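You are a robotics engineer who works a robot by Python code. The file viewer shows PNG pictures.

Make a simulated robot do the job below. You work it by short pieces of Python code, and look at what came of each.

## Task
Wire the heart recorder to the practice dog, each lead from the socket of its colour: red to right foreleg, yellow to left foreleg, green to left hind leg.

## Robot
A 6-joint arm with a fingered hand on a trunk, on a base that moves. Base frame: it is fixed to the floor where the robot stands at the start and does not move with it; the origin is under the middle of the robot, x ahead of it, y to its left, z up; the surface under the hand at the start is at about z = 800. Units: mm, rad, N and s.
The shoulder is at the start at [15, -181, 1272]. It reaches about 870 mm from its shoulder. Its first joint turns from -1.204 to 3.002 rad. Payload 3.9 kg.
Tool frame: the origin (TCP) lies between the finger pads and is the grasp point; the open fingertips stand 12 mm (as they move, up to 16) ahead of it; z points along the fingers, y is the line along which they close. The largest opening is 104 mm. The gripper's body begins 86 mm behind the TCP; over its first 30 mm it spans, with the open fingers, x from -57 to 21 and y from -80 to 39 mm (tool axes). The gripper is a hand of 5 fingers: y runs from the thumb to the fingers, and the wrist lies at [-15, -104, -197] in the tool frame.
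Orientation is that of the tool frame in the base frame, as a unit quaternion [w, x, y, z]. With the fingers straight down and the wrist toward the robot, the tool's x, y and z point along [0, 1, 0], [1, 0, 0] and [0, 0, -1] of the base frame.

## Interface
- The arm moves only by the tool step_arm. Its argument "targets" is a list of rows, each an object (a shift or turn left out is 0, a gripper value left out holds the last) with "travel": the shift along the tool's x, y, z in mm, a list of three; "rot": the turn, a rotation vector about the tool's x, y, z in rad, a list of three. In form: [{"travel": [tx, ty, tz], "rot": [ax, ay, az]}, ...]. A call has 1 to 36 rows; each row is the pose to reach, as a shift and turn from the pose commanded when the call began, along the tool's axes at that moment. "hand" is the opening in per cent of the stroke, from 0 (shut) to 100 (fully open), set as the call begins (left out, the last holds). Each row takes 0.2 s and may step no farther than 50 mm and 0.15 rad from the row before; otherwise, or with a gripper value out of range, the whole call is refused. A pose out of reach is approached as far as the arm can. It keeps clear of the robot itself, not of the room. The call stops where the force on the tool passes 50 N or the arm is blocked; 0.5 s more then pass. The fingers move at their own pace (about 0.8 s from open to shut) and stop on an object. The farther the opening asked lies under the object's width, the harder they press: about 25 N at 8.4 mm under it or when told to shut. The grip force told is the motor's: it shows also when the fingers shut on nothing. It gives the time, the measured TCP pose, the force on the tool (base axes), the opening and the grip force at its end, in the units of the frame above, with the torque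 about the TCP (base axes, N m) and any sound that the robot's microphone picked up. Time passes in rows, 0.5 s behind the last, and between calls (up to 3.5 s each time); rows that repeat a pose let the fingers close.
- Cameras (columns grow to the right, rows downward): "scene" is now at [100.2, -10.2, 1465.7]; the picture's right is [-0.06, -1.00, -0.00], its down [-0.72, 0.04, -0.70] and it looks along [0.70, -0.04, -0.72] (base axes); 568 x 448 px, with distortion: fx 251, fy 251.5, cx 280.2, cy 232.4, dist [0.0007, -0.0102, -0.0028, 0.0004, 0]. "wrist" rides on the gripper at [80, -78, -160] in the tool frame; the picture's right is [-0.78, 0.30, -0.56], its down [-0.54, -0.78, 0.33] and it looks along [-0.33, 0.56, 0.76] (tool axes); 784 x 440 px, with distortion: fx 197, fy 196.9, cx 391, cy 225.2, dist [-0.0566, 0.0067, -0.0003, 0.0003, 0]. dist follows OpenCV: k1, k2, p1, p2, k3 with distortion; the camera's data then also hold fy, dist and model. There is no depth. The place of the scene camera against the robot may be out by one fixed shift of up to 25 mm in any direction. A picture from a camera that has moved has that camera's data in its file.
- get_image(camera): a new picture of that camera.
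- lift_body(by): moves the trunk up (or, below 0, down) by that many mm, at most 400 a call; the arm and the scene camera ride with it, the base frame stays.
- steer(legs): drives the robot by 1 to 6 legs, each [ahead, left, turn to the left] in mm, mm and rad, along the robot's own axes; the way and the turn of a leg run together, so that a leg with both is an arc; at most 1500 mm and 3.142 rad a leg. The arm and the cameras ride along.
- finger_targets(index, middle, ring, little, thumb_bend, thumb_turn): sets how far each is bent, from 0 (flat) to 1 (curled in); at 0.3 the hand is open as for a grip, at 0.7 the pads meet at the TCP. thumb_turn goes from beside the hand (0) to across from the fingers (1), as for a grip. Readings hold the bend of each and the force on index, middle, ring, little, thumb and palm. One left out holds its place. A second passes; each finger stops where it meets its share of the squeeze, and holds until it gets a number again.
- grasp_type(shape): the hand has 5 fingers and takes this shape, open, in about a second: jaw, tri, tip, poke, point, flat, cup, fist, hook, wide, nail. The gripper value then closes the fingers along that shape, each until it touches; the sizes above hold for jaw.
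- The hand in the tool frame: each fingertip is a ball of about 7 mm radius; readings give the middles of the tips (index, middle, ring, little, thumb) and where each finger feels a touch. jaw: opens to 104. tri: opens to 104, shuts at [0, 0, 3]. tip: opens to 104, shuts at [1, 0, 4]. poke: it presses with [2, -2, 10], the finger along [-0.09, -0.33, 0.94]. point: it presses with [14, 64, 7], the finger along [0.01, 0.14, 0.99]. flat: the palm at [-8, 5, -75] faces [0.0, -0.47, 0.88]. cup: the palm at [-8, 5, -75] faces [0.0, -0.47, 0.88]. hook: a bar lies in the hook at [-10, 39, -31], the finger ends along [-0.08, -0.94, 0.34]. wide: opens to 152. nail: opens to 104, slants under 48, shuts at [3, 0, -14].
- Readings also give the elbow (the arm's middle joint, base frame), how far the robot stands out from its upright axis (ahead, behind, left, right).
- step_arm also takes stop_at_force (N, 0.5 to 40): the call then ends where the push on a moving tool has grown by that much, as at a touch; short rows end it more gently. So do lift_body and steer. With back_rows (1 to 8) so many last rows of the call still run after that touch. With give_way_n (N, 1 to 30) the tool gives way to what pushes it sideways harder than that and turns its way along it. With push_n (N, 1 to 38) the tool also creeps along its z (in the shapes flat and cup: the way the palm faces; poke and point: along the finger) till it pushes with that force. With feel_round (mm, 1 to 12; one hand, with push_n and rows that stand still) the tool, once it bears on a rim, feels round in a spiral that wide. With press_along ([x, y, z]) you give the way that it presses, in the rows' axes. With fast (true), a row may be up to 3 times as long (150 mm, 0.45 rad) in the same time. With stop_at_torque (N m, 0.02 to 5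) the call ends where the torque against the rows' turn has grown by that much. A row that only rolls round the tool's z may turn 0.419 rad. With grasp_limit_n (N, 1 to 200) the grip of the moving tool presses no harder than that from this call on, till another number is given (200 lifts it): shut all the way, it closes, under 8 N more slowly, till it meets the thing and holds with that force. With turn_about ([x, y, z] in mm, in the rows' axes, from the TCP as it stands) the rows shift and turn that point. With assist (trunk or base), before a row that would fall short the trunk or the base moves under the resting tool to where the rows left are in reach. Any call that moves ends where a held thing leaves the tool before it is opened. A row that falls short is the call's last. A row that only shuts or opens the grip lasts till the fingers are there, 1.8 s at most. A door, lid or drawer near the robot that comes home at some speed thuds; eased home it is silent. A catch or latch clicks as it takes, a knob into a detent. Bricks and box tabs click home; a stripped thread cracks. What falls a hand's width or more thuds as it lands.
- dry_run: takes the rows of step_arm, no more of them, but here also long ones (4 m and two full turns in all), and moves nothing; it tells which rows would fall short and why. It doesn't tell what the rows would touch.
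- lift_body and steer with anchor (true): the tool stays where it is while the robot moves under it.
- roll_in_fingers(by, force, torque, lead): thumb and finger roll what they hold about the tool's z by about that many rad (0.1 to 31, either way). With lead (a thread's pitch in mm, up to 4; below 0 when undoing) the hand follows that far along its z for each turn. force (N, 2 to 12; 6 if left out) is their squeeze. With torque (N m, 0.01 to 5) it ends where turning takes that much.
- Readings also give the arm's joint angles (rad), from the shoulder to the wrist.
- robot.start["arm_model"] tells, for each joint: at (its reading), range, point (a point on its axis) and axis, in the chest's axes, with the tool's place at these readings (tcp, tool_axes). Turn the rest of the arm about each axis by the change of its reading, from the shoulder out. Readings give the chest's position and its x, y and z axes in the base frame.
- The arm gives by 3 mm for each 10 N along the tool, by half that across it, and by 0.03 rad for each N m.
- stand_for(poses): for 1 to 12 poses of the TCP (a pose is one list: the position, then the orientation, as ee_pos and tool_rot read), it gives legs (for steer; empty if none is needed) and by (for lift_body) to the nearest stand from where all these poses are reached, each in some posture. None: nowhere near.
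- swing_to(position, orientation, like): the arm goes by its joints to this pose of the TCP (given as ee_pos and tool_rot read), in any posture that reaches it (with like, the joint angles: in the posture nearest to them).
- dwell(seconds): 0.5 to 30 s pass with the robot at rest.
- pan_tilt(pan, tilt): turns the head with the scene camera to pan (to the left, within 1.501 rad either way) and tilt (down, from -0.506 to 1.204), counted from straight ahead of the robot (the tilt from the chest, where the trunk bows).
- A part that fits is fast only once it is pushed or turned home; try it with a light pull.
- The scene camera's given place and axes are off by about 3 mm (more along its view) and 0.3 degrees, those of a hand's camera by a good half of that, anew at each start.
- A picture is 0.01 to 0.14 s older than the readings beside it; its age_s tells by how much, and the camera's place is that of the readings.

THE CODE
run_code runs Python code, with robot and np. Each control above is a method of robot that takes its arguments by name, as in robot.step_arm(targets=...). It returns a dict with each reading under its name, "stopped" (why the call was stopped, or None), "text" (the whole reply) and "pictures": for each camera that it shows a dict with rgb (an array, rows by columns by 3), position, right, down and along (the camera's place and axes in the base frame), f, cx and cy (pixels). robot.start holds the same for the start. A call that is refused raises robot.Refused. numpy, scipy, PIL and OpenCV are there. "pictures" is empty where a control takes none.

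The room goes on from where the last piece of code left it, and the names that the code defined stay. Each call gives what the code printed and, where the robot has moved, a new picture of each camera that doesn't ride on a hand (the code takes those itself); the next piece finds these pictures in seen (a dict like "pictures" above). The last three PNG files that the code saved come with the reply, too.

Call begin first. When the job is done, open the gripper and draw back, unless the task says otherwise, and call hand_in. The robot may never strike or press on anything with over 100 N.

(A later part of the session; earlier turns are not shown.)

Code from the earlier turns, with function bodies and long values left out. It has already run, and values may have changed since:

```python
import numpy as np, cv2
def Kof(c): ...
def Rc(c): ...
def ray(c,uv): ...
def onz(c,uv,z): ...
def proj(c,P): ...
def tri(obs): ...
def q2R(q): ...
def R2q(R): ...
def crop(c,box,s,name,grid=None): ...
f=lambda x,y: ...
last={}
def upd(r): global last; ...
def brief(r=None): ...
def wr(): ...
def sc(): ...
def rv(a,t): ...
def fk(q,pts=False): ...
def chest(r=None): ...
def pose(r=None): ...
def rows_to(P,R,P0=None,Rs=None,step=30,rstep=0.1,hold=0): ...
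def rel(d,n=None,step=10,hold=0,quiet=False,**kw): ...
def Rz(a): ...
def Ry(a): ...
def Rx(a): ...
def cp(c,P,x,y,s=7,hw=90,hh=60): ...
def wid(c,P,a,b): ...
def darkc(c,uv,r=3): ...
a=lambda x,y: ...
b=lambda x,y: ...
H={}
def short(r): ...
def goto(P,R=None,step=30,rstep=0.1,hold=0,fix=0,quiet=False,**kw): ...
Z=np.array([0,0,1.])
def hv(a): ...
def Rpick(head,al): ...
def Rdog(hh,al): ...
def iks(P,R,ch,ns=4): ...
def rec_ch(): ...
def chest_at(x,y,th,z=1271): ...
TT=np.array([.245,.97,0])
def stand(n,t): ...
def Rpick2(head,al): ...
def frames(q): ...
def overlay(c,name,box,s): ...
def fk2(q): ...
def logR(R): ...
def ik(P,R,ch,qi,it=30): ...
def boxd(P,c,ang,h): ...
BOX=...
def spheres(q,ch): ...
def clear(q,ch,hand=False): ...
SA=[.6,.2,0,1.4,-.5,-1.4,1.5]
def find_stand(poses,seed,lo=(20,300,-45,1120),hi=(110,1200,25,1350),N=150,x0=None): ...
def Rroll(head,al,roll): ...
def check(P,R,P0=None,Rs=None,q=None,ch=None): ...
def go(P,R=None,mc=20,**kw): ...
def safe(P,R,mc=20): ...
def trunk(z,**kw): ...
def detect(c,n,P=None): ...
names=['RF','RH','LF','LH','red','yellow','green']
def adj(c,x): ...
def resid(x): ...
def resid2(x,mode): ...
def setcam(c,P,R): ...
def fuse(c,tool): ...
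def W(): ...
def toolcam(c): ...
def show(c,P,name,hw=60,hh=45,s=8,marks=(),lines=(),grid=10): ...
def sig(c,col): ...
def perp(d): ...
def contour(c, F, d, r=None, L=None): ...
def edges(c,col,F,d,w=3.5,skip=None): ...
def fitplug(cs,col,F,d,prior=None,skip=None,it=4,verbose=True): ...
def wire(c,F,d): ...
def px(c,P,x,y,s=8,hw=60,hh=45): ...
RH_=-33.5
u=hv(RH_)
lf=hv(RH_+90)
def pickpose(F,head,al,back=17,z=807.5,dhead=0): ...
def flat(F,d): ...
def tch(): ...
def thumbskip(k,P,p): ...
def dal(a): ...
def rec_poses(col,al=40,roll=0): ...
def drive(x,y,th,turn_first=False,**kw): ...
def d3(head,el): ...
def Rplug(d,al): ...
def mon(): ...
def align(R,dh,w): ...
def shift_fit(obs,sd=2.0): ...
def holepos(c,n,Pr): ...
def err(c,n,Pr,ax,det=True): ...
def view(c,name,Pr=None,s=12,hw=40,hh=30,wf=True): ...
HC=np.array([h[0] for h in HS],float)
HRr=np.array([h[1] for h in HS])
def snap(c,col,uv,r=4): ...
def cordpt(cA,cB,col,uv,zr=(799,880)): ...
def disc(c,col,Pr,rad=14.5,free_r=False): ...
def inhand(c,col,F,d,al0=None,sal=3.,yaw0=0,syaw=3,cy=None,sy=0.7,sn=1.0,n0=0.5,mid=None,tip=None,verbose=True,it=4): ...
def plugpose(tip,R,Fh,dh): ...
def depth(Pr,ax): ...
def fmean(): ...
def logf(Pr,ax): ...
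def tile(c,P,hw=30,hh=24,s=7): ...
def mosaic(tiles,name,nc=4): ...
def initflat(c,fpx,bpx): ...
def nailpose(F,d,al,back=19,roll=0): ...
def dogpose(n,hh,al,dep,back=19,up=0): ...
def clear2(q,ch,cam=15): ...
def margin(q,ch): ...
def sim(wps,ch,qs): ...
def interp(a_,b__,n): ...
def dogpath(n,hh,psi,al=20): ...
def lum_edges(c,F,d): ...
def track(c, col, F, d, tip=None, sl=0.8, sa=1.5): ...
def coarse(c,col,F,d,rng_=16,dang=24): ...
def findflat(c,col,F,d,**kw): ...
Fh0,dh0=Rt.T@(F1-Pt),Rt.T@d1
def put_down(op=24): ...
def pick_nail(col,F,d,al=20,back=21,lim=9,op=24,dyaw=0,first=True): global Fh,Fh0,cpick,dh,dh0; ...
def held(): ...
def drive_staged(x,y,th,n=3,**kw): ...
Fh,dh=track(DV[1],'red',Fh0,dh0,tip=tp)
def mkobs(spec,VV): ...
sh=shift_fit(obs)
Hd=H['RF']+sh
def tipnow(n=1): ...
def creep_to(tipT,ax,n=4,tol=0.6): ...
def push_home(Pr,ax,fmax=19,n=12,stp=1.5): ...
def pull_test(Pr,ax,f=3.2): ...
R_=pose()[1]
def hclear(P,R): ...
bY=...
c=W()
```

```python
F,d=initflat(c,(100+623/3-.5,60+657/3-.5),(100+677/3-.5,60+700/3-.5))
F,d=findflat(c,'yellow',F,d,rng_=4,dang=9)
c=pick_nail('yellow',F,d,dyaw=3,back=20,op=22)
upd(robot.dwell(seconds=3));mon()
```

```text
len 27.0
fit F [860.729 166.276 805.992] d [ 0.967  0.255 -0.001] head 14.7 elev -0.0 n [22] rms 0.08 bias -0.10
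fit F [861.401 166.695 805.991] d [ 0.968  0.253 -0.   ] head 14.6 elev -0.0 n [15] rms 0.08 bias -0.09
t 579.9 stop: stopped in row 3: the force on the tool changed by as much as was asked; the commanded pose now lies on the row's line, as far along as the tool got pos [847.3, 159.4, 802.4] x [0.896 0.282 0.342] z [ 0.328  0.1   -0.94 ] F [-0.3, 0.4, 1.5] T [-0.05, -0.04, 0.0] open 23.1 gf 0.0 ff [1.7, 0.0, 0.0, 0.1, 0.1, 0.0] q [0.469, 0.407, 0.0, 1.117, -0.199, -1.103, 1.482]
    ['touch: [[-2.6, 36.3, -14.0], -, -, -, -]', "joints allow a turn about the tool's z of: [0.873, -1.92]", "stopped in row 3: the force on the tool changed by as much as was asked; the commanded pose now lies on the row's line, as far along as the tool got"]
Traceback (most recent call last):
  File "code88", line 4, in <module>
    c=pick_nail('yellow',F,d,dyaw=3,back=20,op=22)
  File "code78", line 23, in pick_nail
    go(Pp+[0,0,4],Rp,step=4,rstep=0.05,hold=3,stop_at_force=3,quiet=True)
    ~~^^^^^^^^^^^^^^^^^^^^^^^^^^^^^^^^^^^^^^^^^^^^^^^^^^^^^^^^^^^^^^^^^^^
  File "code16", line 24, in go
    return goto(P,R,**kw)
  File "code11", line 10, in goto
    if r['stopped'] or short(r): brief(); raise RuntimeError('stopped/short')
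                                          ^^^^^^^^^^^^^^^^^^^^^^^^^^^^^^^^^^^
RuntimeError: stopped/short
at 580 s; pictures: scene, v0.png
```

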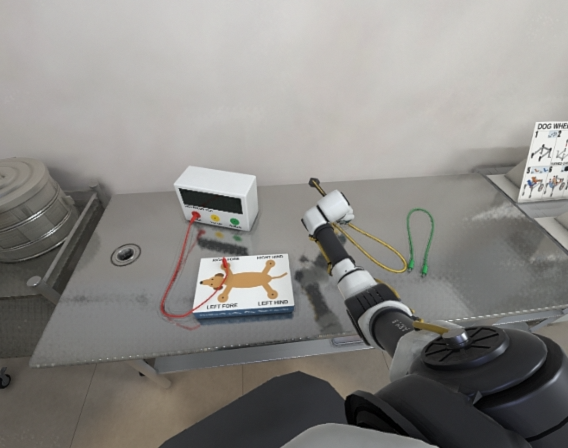

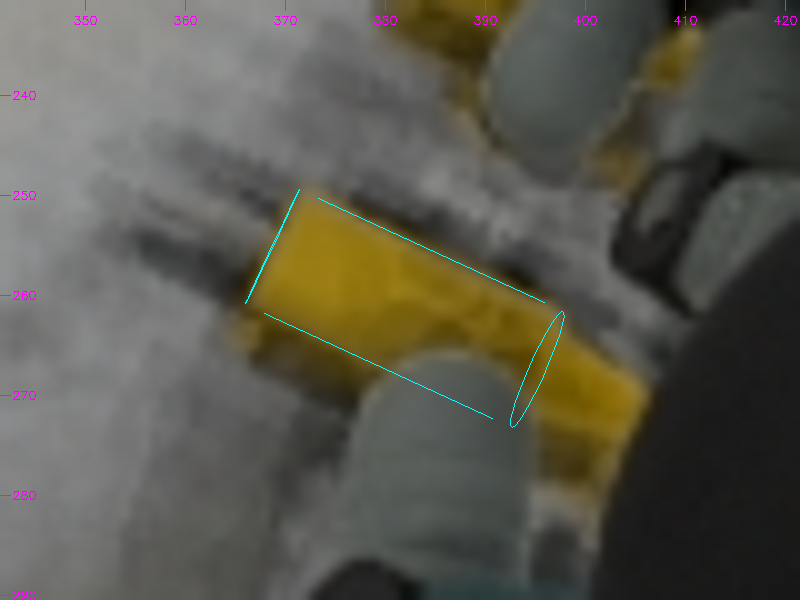

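```python
def slide_plug(col,F,d,dest,dhead,al=10,op=22):
    head=np.degrees(np.arctan2(d[1],d[0]));P,R=pickpose(F,head,al,back=15,z=808.5)
    go(P+[0,0,35],R,quiet=True)
    upd(robot.grasp_type(shape='tip'));upd(robot.step_arm(targets=[{}]*5,hand=op))
    go(P+[0,0,14],R,step=6,hold=3,stop_at_force=3,quiet=True)
    c=W();F,d=findflat(c,col,F,d,rng_=10,dang=15);t1=show(c,F-14*d,'v0.png',hw=40,hh=30,s=10,lines=wire(c,F,d)[:4])
    head=np.degrees(np.arctan2(d[1],d[0]));P,R=pickpose(F,head,al,back=15,z=808.5)
    go(P+[0,0,4],R,step=4,hold=2,stop_at_force=3,quiet=True)
    upd(robot.step_arm(targets=[{'travel':(pose()[1].T@[0,0,-1.*i]).tolist()} for i in range(1,11)],stop_at_force=2))
    upd(robot.step_arm(targets=[{}]*9,hand=0,grasp_limit_n=6));mon()
    t2=show(W(),F-14*d,'v0.png',hw=40,hh=30,s=10);mosaic([t1,t2],'v0.png',2);held()
    z0=pose()[0][2];rel([0,0,4],quiet=True)
    P2,R2=pickpose(np.array([dest[0],dest[1],806.]),dhead,al,back=15);P2[2]=z0+4
    go(P2,R2,step=10,rstep=0.06,quiet=True);mon()
    put_down(op=28)
    rel([0,0,35],step=6,quiet=True)
    return np.array([dest[0],dest[1],806.]),hv(dhead)
rel([0,0,30],step=6,quiet=True)
F,d=slide_plug('yellow',F,d,(845,225),20)
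c=pick_nail('yellow',F,d,dyaw=3,back=20,op=24)
upd(robot.dwell(seconds=3));mon()
```

```text
fit F [860.608 166.765 805.991] d [ 0.968  0.252 -0.   ] head 14.6 elev -0.0 n [16] rms 0.06 bias -0.12
t 593.5 open 5.7 gf 6.4 ff 5.9 6.0 I [1.8, 9.8, 4.1] [0.9, 4.8, 5.3] T [0.6, -11.8, 3.4] [-0.1, -7.5, 5.8] 
t 595.6 open 5.7 gf 6.7 ff 5.7 5.8 I [1.8, 9.8, 4.1] [0.3, 4.9, 5.6] T [0.6, -11.8, 3.4] [1.4, -7.1, 5.0] 
down [827.8, 219.4, 812.1] stopped in row 5: the force on
fit F [844.385 225.583 805.979] d [0.926 0.378 0.   ] head 22.2 elev 0.0 n [17] rms 0.07 bias -0.28
fit F [844.094 225.015 805.984] d [0.944 0.329 0.   ] head 19.2 elev 0.0 n [17] rms 0.23 bias -0.14
fit F [843.801 225.665 805.976] d [0.926 0.378 0.   ] head 22.2 elev 0.0 n [18] rms 0.08 bias -0.33
t 617.0 open 7.0 gf 4.8 ff 6.7 6.2 I [4.2, 8.7, -13.5] [2.8, 5.8, -13.0] T [2.2, -13.4, -14.4] [1.3, -8.6, -14.3] 
t 617.8 open 6.3 gf 9.4 ff 9.6 8.1 I [4.2, 8.7, -13.5] [3.1, 4.7, -13.7] T [3.4, -13.1, -16.7] [2.4, -8.0, -14.2] 
tip centres above plug axis 3.1
fit F [844.375 225.929 805.974] d [0.906 0.423 0.001] head 25.0 elev 0.0 n [14] rms 0.08 bias -0.35
in hand [20.673 -1.786 -5.627] alpha 20.0 yaw 0.2
t 618.8 open 5.9 gf 3.8 ff 5.0 5.1 I [3.2, 9.0, -12.8] [3.2, 3.8, -13.5] T [2.1, -13.4, -14.5] [2.0, -7.6, -14.0] 
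track F [20.61  -2.69  -5.119] alpha 20.5 yaw -0.9 tip moved [-0.1 -1.2  0.6] pts 16
t 621.8 open 5.7 gf 4.4 ff 5.3 5.0 I [3.2, 9.0, -12.8] [4.5, 4.5, -12.8] T [3.0, -13.1, -15.3] [3.6, -7.8, -14.2]
at 622 s; pictures: scene, v0.png
```

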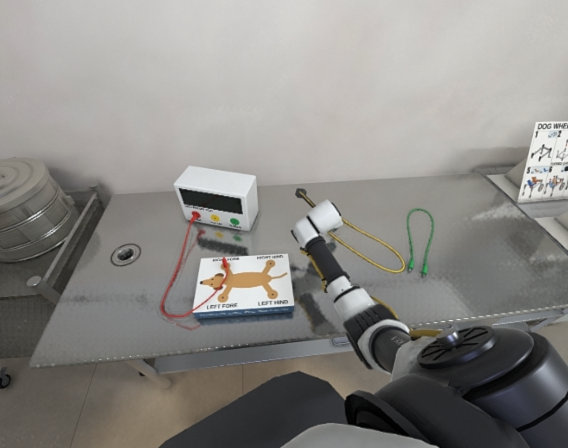

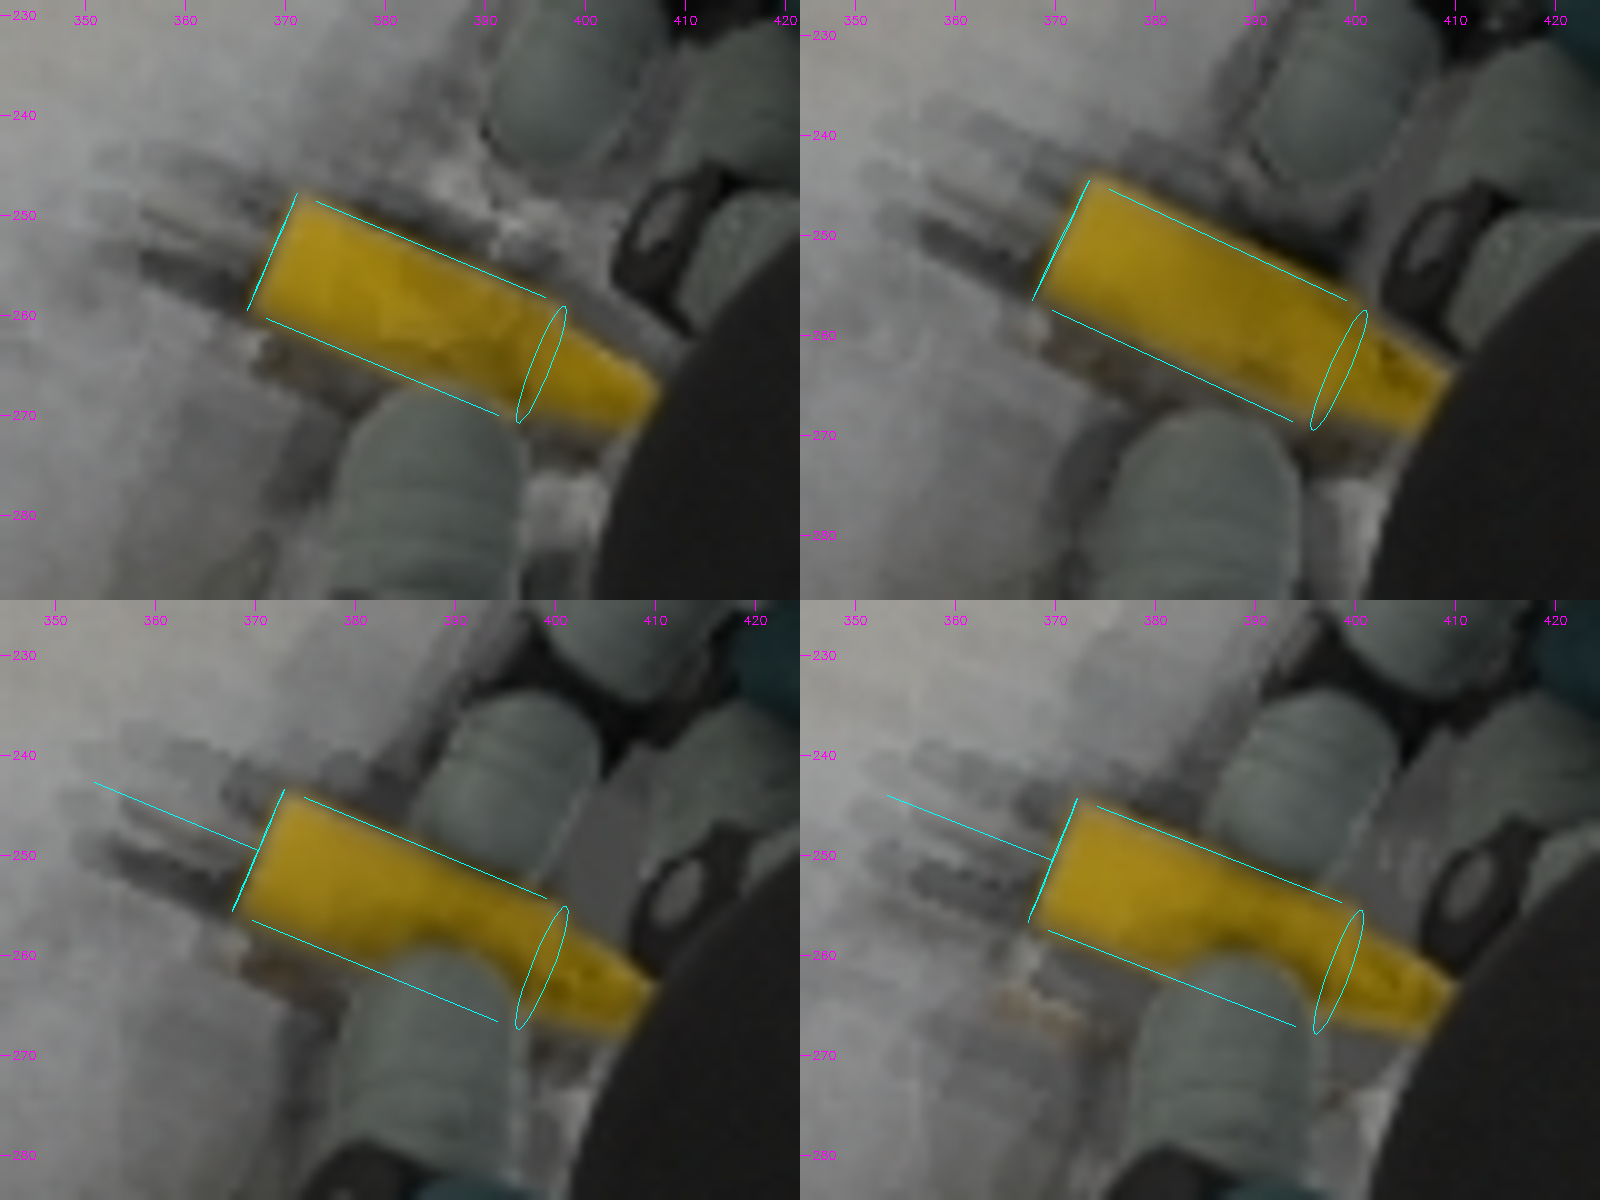

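```python
def recposes(col,roll):
    R=align(Rroll(RH_,20,roll),dh,u);return [(plugpose(H[col]+k*u,R,Fh,dh),R) for k in(-60,16)]
for roll in(10,22):
    ps=recposes('yellow',roll);print(hclear(*ps[1]),hclear(*ps[0]))
    bS=find_stand(ps,SA,N=150,lo=(50,900,-20,1190),hi=(85,1130,12,1270))
go([800,280,825],Rpick(12,20),step=10,quiet=True);held()
go([778,320,862],Rpick(0,20),step=10,rstep=0.06,quiet=True);mon();held()
X,Y,T=last['robot x, y, heading'];t_now=np.dot([X,Y],TT[:2])
drive(*stand(68,t_now+240),np.degrees(T));mon();held()
c=W();crop(c,(100,60,600,440),3,'w.png',20)
```

```text
{'table': (28, 1), 'rec': (4, 10), 'dog': (66, 9), 'pRF': (91, 9), 'pR': (26, 11)} {'table': (28, 1), 'rec': (80, 10), 'dog': (13, 8), 'pRF': (39, 7), 'pR': (58, 11)}
margin 0.62 n,t,th,z [  84. 1112.   -3. 1208.] xy [ 354. 1058.]
      [ 0.61  0.22  1.25 -0.38 -1.74  2.08] (67, 'dog', 13)
      [ 0.91  0.24  0.72 -0.4  -1.49  2.11] (25, 'rec', 13)
{'table': (23, 1), 'rec': (4, 10), 'dog': (61, 9), 'pRF': (88, 9), 'pR': (28, 11)} {'table': (23, 1), 'rec': (80, 10), 'dog': (9, 7), 'pRF': (35, 9), 'pR': (58, 10)}
margin 0.62 n,t,th,z [  52. 1026.    6. 1210.] xy [302. 982.]
      [ 0.56  0.31  1.37 -0.12 -1.8   2.28] (63, 'dog', 13)
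      [ 0.83  0.33  0.89 -0.15 -1.57  2.22] (25, 'rec', 13)
t 625.5 open 5.7 gf 3.7 ff 5.3 5.0 I [3.2, 9.0, -12.8] [3.8, 4.4, -12.7] T [3.0, -13.1, -15.3] [3.3, -7.9, -14.1] 
t 627.8 stop: None pos [842.6, 553.6, 862.0] x [0.939 0.004 0.343] z [ 0.343  0.001 -0.939] F [-0.6, 0.2, 0.0] T [0.0, 0.01, 0.02] open 5.7 gf 4.1 ff [5.4, 0.0, 0.0, 0.1, 5.1, 0.0] q [0.391, 0.01, 0.0, 1.534, -0.679, -1.623, 1.688]
    ['touch: [[3.6, 3.6, -12.2], -, -, -, [3.1, -8.2, -14.3]]']
base [282.1, 830.6, 0.137] n 70 [527.0, 315.0, 288.0, 402.0]
t 627.8 open 5.7 gf 4.1 ff 5.4 5.1 I [3.2, 9.0, -12.8] [3.6, 3.6, -12.2] T [3.0, -13.1, -15.3] [3.1, -8.2, -14.3]
at 628 s; pictures: scene, w.png
```

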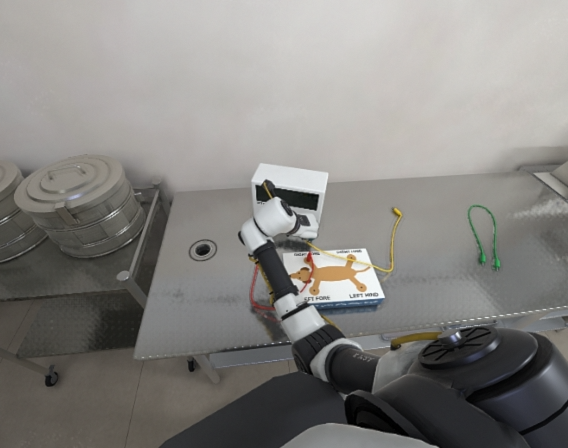

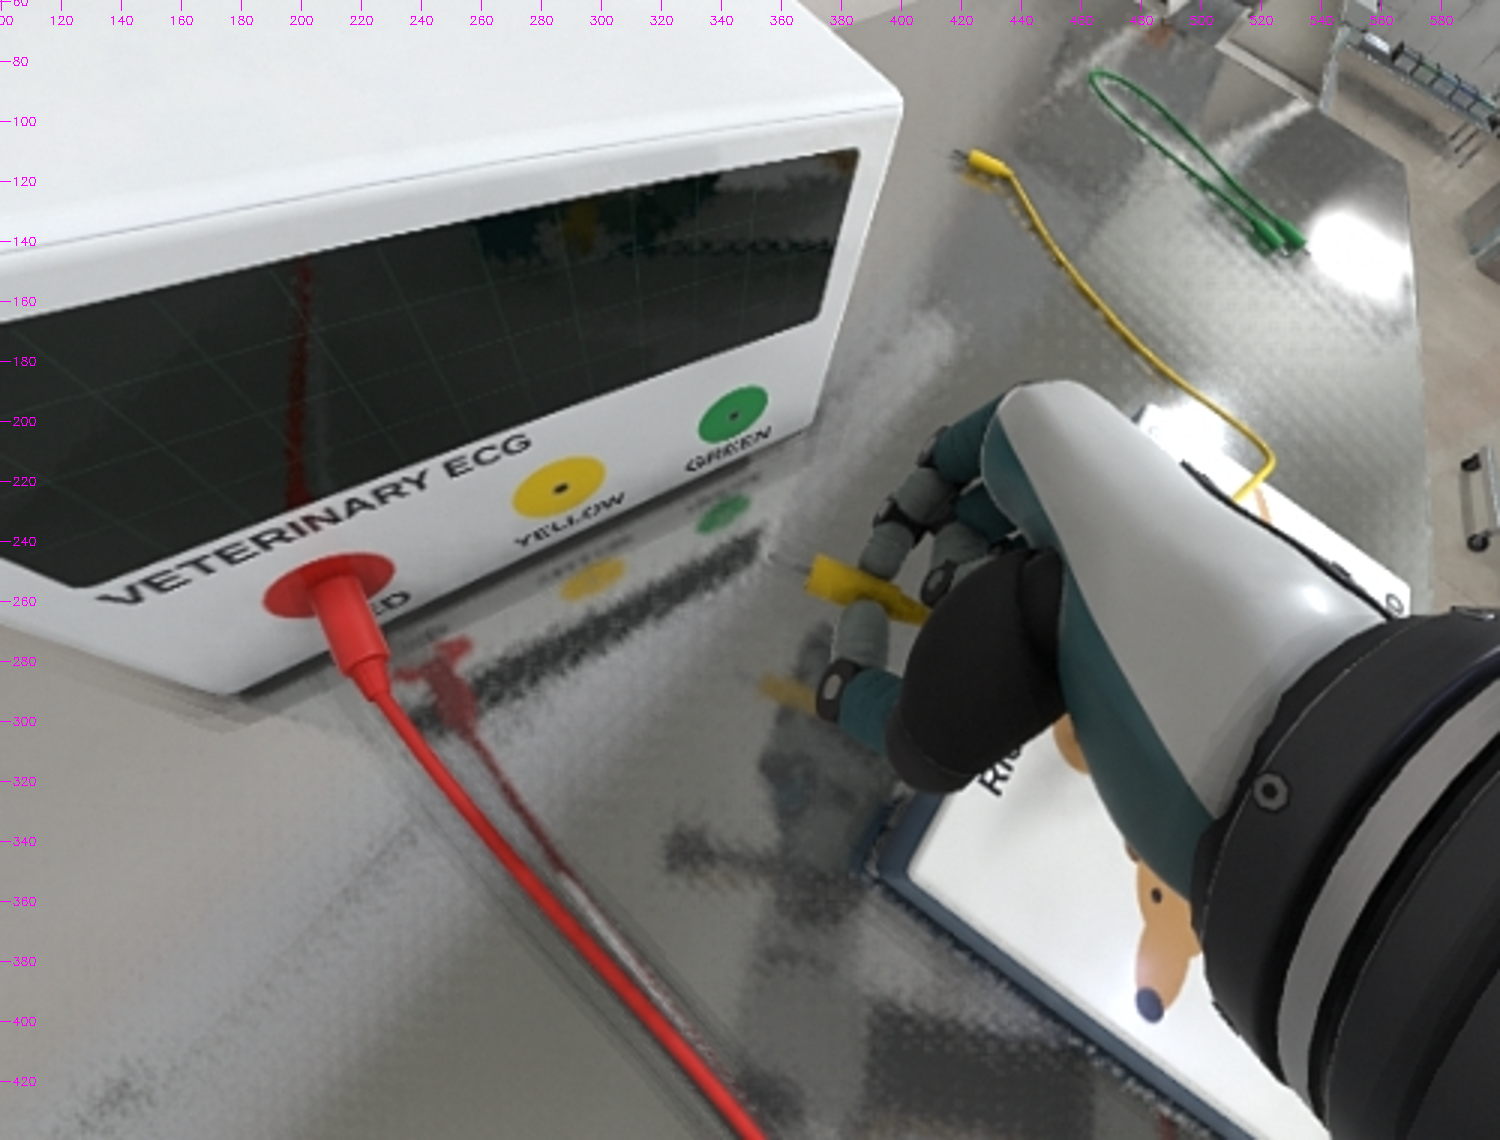

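```python
drive(*stand(64,1030),6.5,anchor=True);held()
trunk(1210,anchor=True);mon();held()
DV=[W()]
Rrec=align(Rroll(RH_,20,20),dh,u)
go(plugpose(H['yellow']-50*u+12*Z,Rrec,Fh,dh),Rrec,step=8,rstep=0.05,hold=3,quiet=True,mc=12);held();DV.append(W())
go(plugpose(H['yellow']-30*u,Rrec,Fh,dh),Rrec,step=8,hold=3,quiet=True,mc=12);mon();held();DV.append(W())
def shift_disc(VV,cols,sd=2.):
    obs=[]
    for cc in VV:
        for n in cols:
            try:
                C,r_,k=disc(cc,n,H[n],15.5)
                if k>38: obs.append((cc,n,proj(cc,C)[0]))
            except Exception as e: print('skip',n)
    return shift_fit(obs,sd)
sh=shift_disc(DV,['yellow','green']);Hy=H['yellow']+sh
c=DV[-1];Fh,dh=track(c,'yellow',Fh0,dh0);tc=toolcam(c)
mosaic([show(toolcam(cc),Fh+2*dh,'a.png',hw=26,hh=18,s=14,grid=5) for cc in DV]+[show(tc,Fh+2*dh,'a.png',hw=26,hh=18,s=14,grid=5,lines=wire(tc,Fh,dh))],'a.png',2)
Pt,Rt=c['tool'];show(c,Hy-20*u,'w.png',hw=50,hh=36,s=10,lines=[[Pt+Rt@Fh,Pt+Rt@(Fh+44*dh)]],marks=[Hy])
```

```text
t 632.2 stop: None pos [842.2, 553.7, 862.5] x [0.94  0.004 0.341] z [ 0.341  0.003 -0.94 ] F [0.1, -0.8, 1.0] T [0.02, 0.0, 0.03] open 5.7 gf 3.9 ff [5.1, 0.0, 0.1, 0.1, 5.0, 0.0] q [0.26, 0.417, 0.0, 1.625, -0.264, -1.588, 1.712]
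    ['touch: [[3.6, 4.0, -12.8], -, -, -, [2.9, -8.1, -13.8]]']
base [319.8, 983.2, 0.105] n 69 [487.0, 290.0, 290.0, 537.0]
chest [301.6, 980.1, 1208.8] [842.4, 555.0, 862.6] None False
t 633.7 open 5.7 gf 4.6 ff 5.2 4.9 I [3.2, 9.0, -12.8] [3.8, 3.7, -12.4] T [3.0, -13.1, -15.3] [4.2, -7.6, -13.7] 
t 638.5 open 5.7 gf 4.1 ff 4.9 4.8 I [3.2, 9.0, -12.8] [2.9, 3.4, -13.3] T [3.0, -13.1, -15.3] [3.5, -8.2, -13.5] 
shift [ 0.612 -0.66  -0.517] res [-0.3 -0.2 -0.6 -0.1  0.3 -0.3 -0.1 -0.   0.4  0.   0.1  0.1]
track F [20.79  -2.743 -5.076] alpha 20.8 yaw -1.8 tip moved [ 0.  -1.4  0.7] pts 16
at 639 s; pictures: scene, a.png, w.png
```

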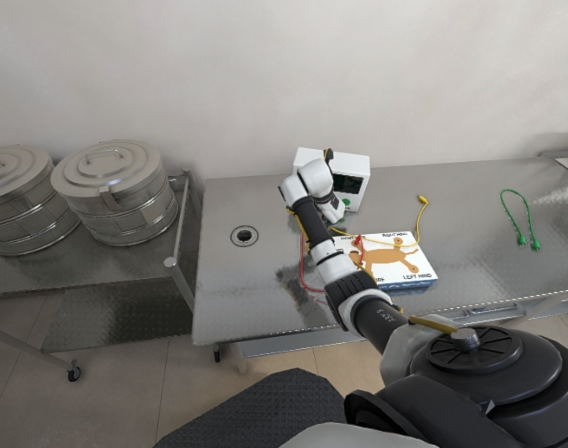

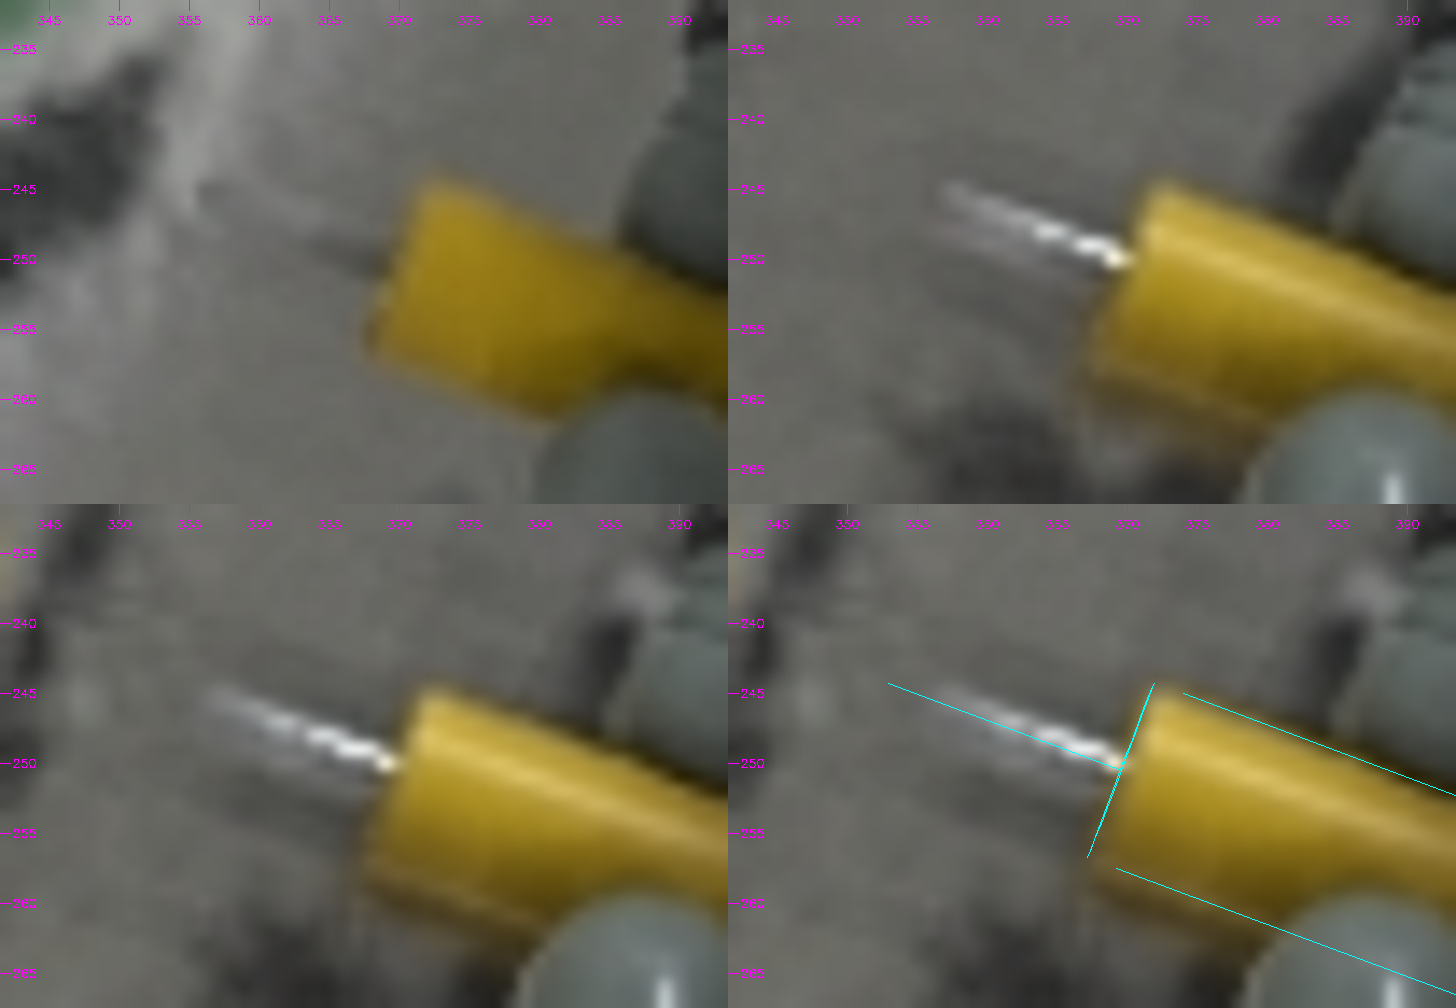

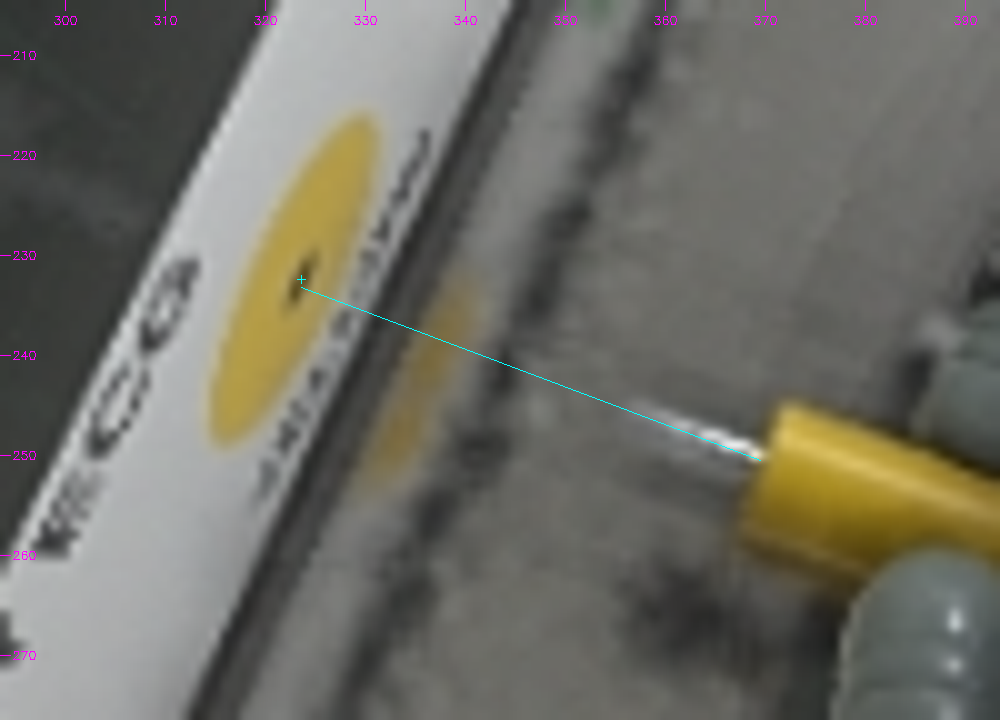

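```python
Rrec=align(Rroll(RH_,20,20),dh,u)
go(plugpose(Hy-12*u,Rrec,Fh,dh),Rrec,step=6,hold=2,quiet=True,mc=12)
c=creep_to(Hy-4*u-0.2*lf,u);held()
t1=show(c,Hy-8*u,'w.png',hw=30,hh=24,s=12,marks=[Hy])
r=rel(11*u,step=0.6,stop_at_force=2,quiet=True);logf(Hy,u);mon()
c=W();t2=show(c,Hy-8*u,'w.png',hw=30,hh=24,s=12,marks=[Hy]);mosaic([t1,t2],'w.png',2)
err(c,'yellow',Hy,u,det=False)
```

```text
residual [ 0.4  0.7 -0.2]
t 648.0 stop: stopped in row 16: the force on the tool changed by as much as was asked; the commanded pose now lies on the row's line, as far along as the tool got pos [930.1, 563.4, 830.8] x [ 0.696 -0.64   0.326] z [ 0.468  0.06  -0.882] F [-1.2, 0.4, 0.1] T [-0.02, -0.03, -0.01] open 5.6 gf 5.1 ff [4.7, 0.0, 0.0, 0.1, 4.9, 0.0] q [0.721, 0.333, 0.0, 1.089, -0.161, -1.689, 2.244]
    ['touch: [[3.0, 4.1, -11.8], -, -, -, [2.4, -7.6, -13.8]]', "joints allow a turn about the tool's z of: [1.047, -4.014]", "stopped in row 16: the force on the tool changed by as much as was asked; the commanded pose now lies on the row's line, as far along as the tool got"]
depth 5.3 Fax 1.2 Flat [-0.2 -0.3  0.1] T [-0.02, -0.03, -0.01] ff [4.7, 0.0, 0.0, 0.1, 4.9, 0.0] gf 5.1 open 5.6  stopped in row 16: the force on the tool
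t 648.0 open 5.6 gf 5.1 ff 4.7 4.9 I [3.2, 9.0, -12.8] [3.0, 4.1, -11.8] T [3.0, -13.1, -15.3] [2.4, -7.6, -13.8] stopped in row 16: the force on the tool changed by as much as was asked; the commanded pose now lies on the row's line, as far along as the tool got
gap -4.4 lateral [ 0.581  0.878 -1.337] | left 1.1 up -1.3 axis err 0.1 deg
at 648 s; pictures: scene, w.png
```

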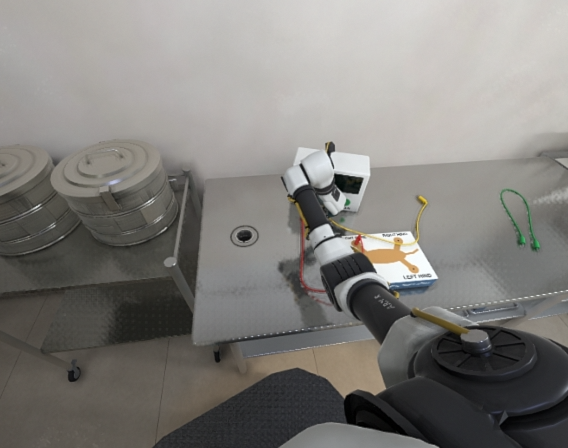

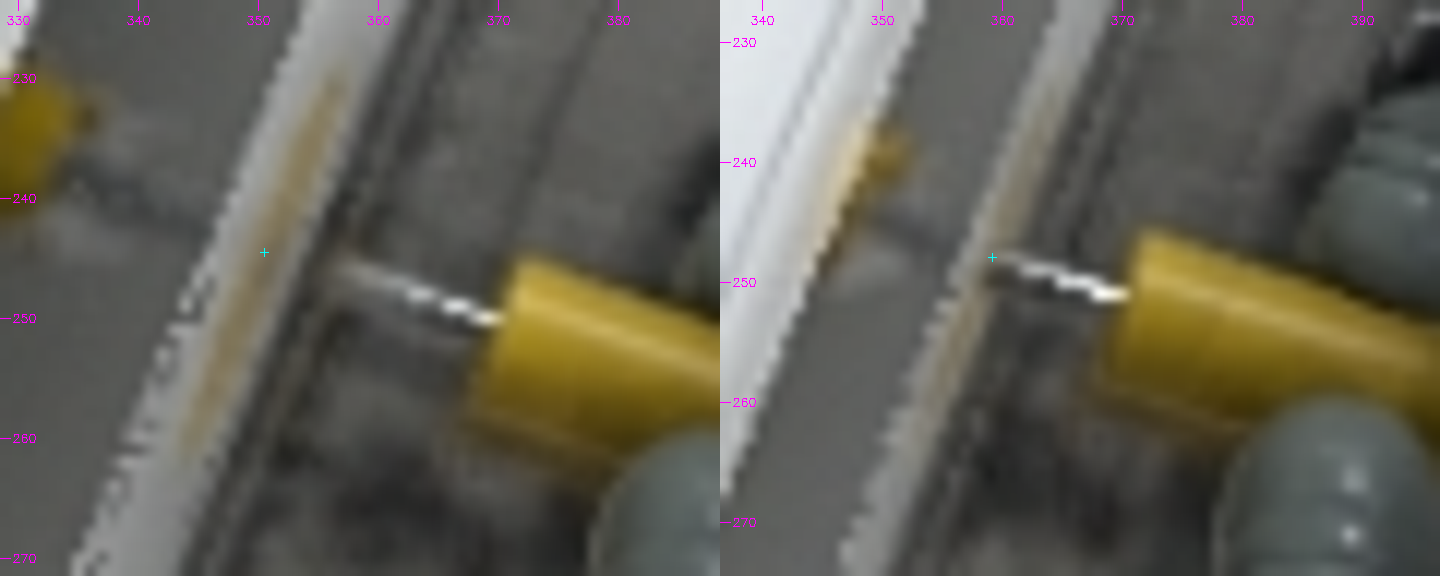

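```python
def to_catch(Pr,ax,first=None):
    for i in range(7):
        rel(1.3*ax+(first if (i==0 and first is not None) else 0),n=2,hold=3,quiet=True,stop_at_force=4);logf(Pr,ax)
        if -fmean()@ax>4.6 or last['opening']<2 or depth(Pr,ax)>8.8: break
    held();return depth(Pr,ax)
dp=to_catch(Hy,u,first=0.6*lf-0.6*Z)
if dp>7:
    upd(robot.step_arm(targets=[{}]*5,hand=0,grasp_limit_n=20));mon();held()
    ok=push_home(Hy,u)
```

```text
depth 4.3 Fax 2.9 Flat [-0.1 -0.1 -0.1] T [-0.01, -0.07, 0.0] ff [7.4, 0.1, 0.0, 0.1, 8.0, 0.0] gf 9.3 open 5.6  
depth 5.0 Fax 4.3 Flat [0.1 0.1 0.3] T [-0.04, -0.06, -0.01] ff [7.4, 0.0, 0.1, 0.0, 8.1, 0.0] gf 8.6 open 5.6  
depth 7.3 Fax 3.1 Flat [0.1 0.1 0.1] T [-0.05, -0.03, -0.01] ff [7.5, 0.0, 0.2, 0.1, 7.8, 0.0] gf 9.0 open 5.6  
depth 7.2 Fax 4.6 Flat [0.1 0.2 1. ] T [-0.02, -0.08, -0.01] ff [7.7, 0.0, 0.1, 0.0, 8.3, 0.0] gf 9.1 open 5.6  
depth 7.6 Fax 5.9 Flat [0.4 0.6 1. ] T [-0.04, -0.1, -0.01] ff [7.9, 0.2, 0.0, 0.0, 9.7, 0.0] gf 9.1 open 5.7  
t 655.3 open 5.3 gf 20.5 ff 17.2 18.5 I [3.9, 7.4, -14.4] [3.5, 4.3, -12.6] T [1.5, -13.2, -15.7] [5.1, -7.8, -12.2] 
depth 10.5 Fax 7.8 Flat [0.8 1.2 0.3] T [-0.09, -0.03, 0.03] ff [17.6, 0.0, 0.0, 0.1, 18.7, 0.0] gf 20.1 open 5.3  
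depth 9.9 Fax 9.8 Flat [0.6 0.9 1.1] T [-0.09, -0.1, 0.0] ff [18.1, 0.0, 0.0, 0.0, 19.2, 0.0] gf 19.8 open 5.3  
depth 11.9 Fax 11.4 Flat [0.2 0.3 0.6] T [-0.08, -0.12, 0.0] ff [18.6, 0.0, 0.0, 0.1, 19.5, 0.1] gf 20.0 open 5.4  
depth 12.1 Fax 13.8 Flat [0.4 0.7 2.2] T [-0.13, -0.13, -0.06] ff [18.4, 0.0, 0.0, 0.1, 20.2, 0.0] gf 20.1 open 5.4  
depth 12.3 Fax 15.0 Flat [0.7 1.1 2.2] T [-0.14, -0.18, -0.03] ff [18.5, 0.0, 0.1, 0.1, 20.4, 0.0] gf 19.5 open 5.4  
depth 14.7 Fax 12.2 Flat [1.4 2.2 2.3] T [-0.11, -0.07, 0.02] ff [18.3, 0.0, 0.1, 0.1, 22.3, 0.0] gf 19.7 open 5.4 snap 
snapped True [3.9, 7.4, -14.4] [3.1, -13.4, -15.9]
at 663 s; pictures: scene
```

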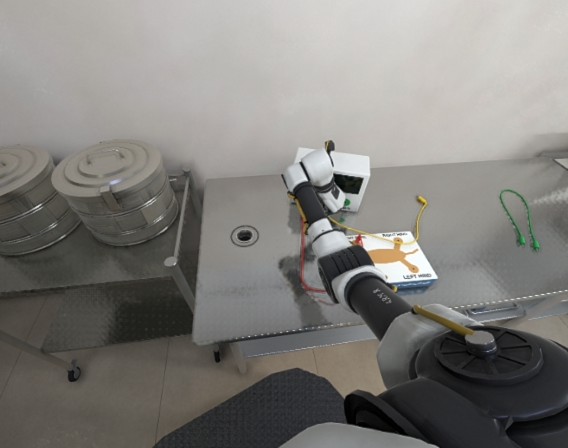

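```python
pull_test(Hy,u)
upd(robot.step_arm(targets=[{}]*6,hand=26));brief()
R_=pose()[1]
rel(-R_[:,2]*25-3*u,step=5,stop_at_force=3,quiet=True)
rel(-45*u+25*Z,step=10,stop_at_force=3,quiet=True)
c=W();show(c,Hy-10*u,'v0.png',hw=70,hh=50,s=7,lines=wire(c,Hy,u)[:4])
go([850,540,940],Rpick(10,18),quiet=True,hold=2)
c=W();crop(c,(0,0,784,440),2,'w.png',50)
```

```text
depth 12.9 Fax -5.7 Flat [ 1.3  2.  -0.4] T [0.01, 0.09, 0.12] ff [16.8, 0.1, 0.0, 0.0, 18.7, 0.0] gf 20.5 open 4.2  
t 672.5 stop: None pos [937.8, 561.2, 831.6] x [ 0.699 -0.637  0.324] z [ 0.467  0.064 -0.882] F [-0.1, -0.3, -0.2] T [-0.03, 0.01, -0.01] open 27.5 gf 0.0 ff [0.1, 0.0, 0.0, 0.0, 0.1, 0.0] q [0.757, 0.333, 0.0, 1.026, -0.168, -1.658, 2.236]
    ['mean force: [0.52, -0.12, -0.08]', "joints allow a turn about the tool's z of: [0.698, -3.665]"]
at 679 s; pictures: scene, v0.png, w.png
```

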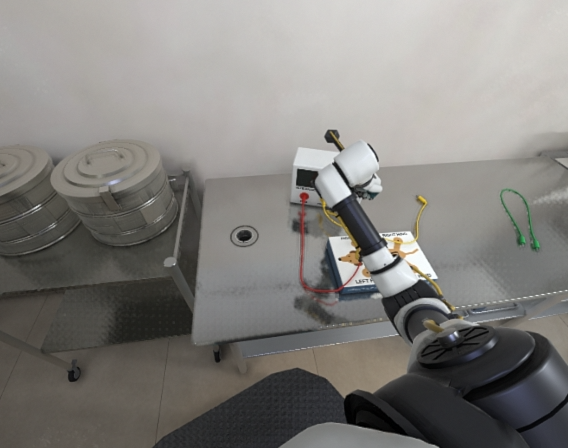

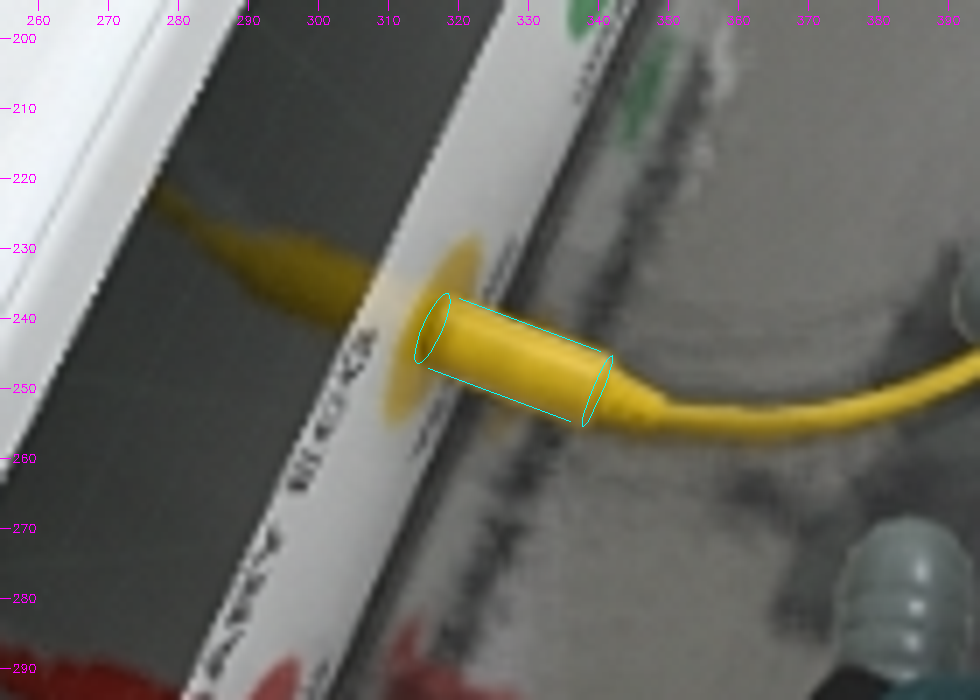

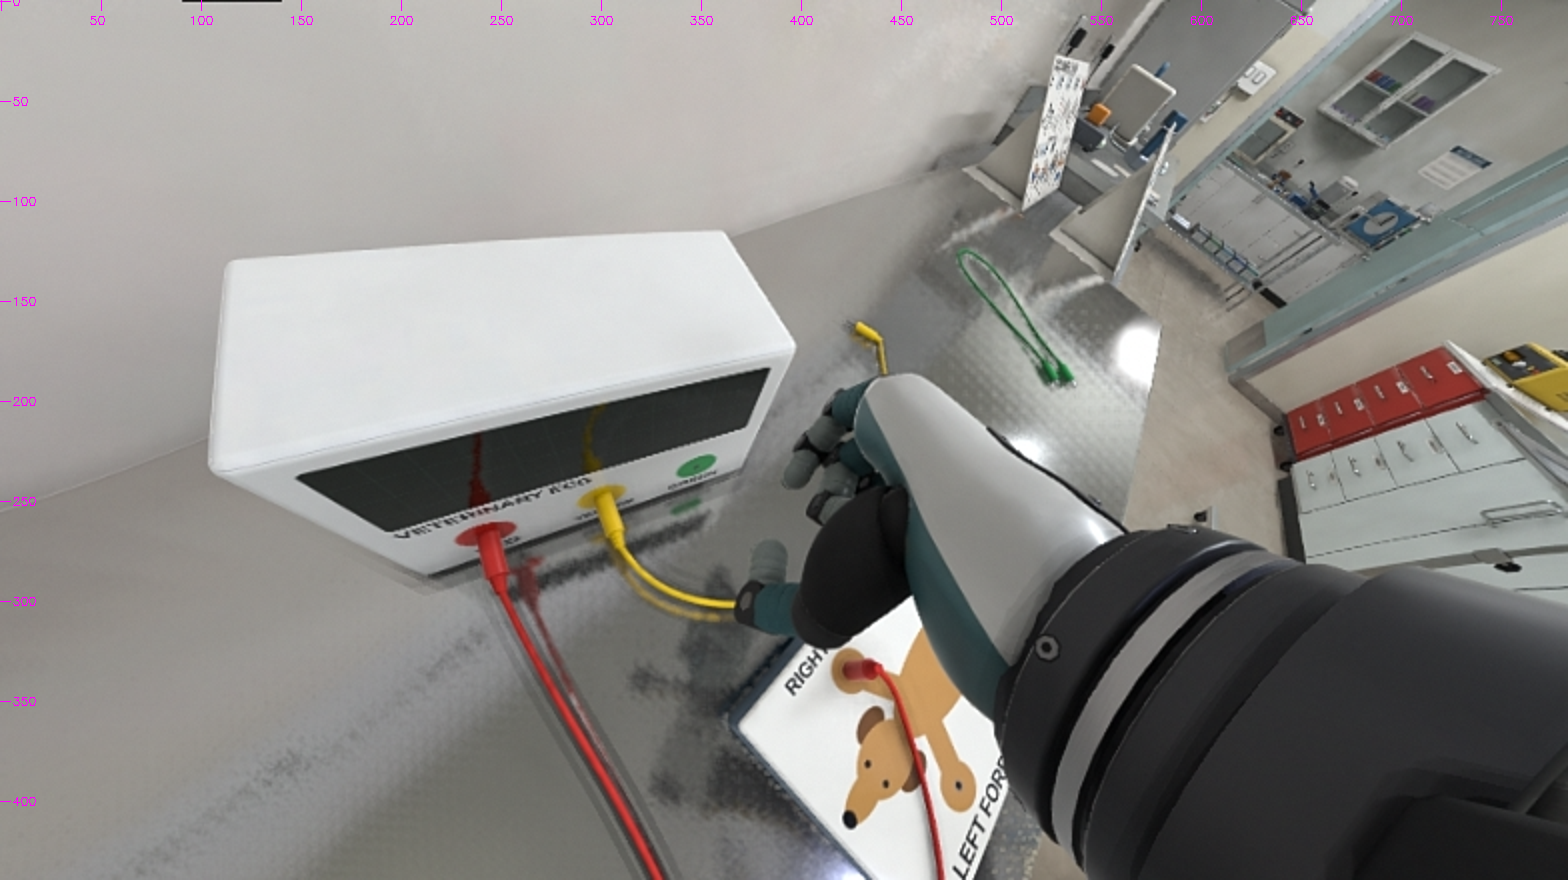

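```python
Fq=onz(c,(858/2,326/2),806);print(Fq)
go([810,520,950],Rpick(30,15),quiet=True)
drive(*stand(65,650),6.5)
go([800,130,880],Rpick(30,15),hold=3,quiet=True);c=W();crop(c,(100,60,600,440),3,'w.png',20)
```

```text
[866.801 184.089 806.   ]
Traceback (most recent call last):
  File "code95", line 3, in <module>
    go([810,520,950],Rpick(30,15),quiet=True)
    ~~^^^^^^^^^^^^^^^^^^^^^^^^^^^^^^^^^^^^^^^
  File "code16", line 23, in go
    if not ok: raise RuntimeError(t)
               ^^^^^^^^^^^^^^^^^^^^^
RuntimeError: model (123, 'pRF', 13) e=0.070 dq=0.39 q=[-0.22  1.46  0.    2.05  0.66 -1.26  1.9 ]
at 679 s; pictures: none, as the robot has not moved
```

```python
import inspect
print(pose())
```

```text
(array([849. , 541.6, 940. ]), array([[ 0.937,  0.169,  0.305],
       [ 0.162, -0.986,  0.05 ],
       [ 0.309,  0.003, -0.951]]))
at 679 s; pictures: none, as the robot has not moved
```

```python
print(BOX)
from PIL import Image
s=sc();Image.fromarray(s['rgb']).resize((1136,896),Image.LANCZOS).save('s.png')
c=W();Image.fromarray(np.clip(c['rgb'],0,255).astype('uint8')).resize((1568,880),Image.LANCZOS).save('w.png')
```

```text
{'table': (array([755.61 , 201.265, 400.   ]), -14.2, array([317, 760, 400])), 'wall': (array([1164., -294., 1000.]), -14.2, array([ 200, 3000, 1000])), 'rec': (array([992.873, 520.179, 878.   ]), -33.5, array([ 52, 116,  78])), 'dog': (array([682, 520, 820]), -16, array([ 86, 130,  21])), 'pRF': (array([746.454, 558.714, 862.272]), 0, array([ 7,  7, 21])), 'pR': (array([972.615, 617.716, 843.069]), -33.5, array([20,  7,  7]))}
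at 679 s; pictures: s.png, w.png
```

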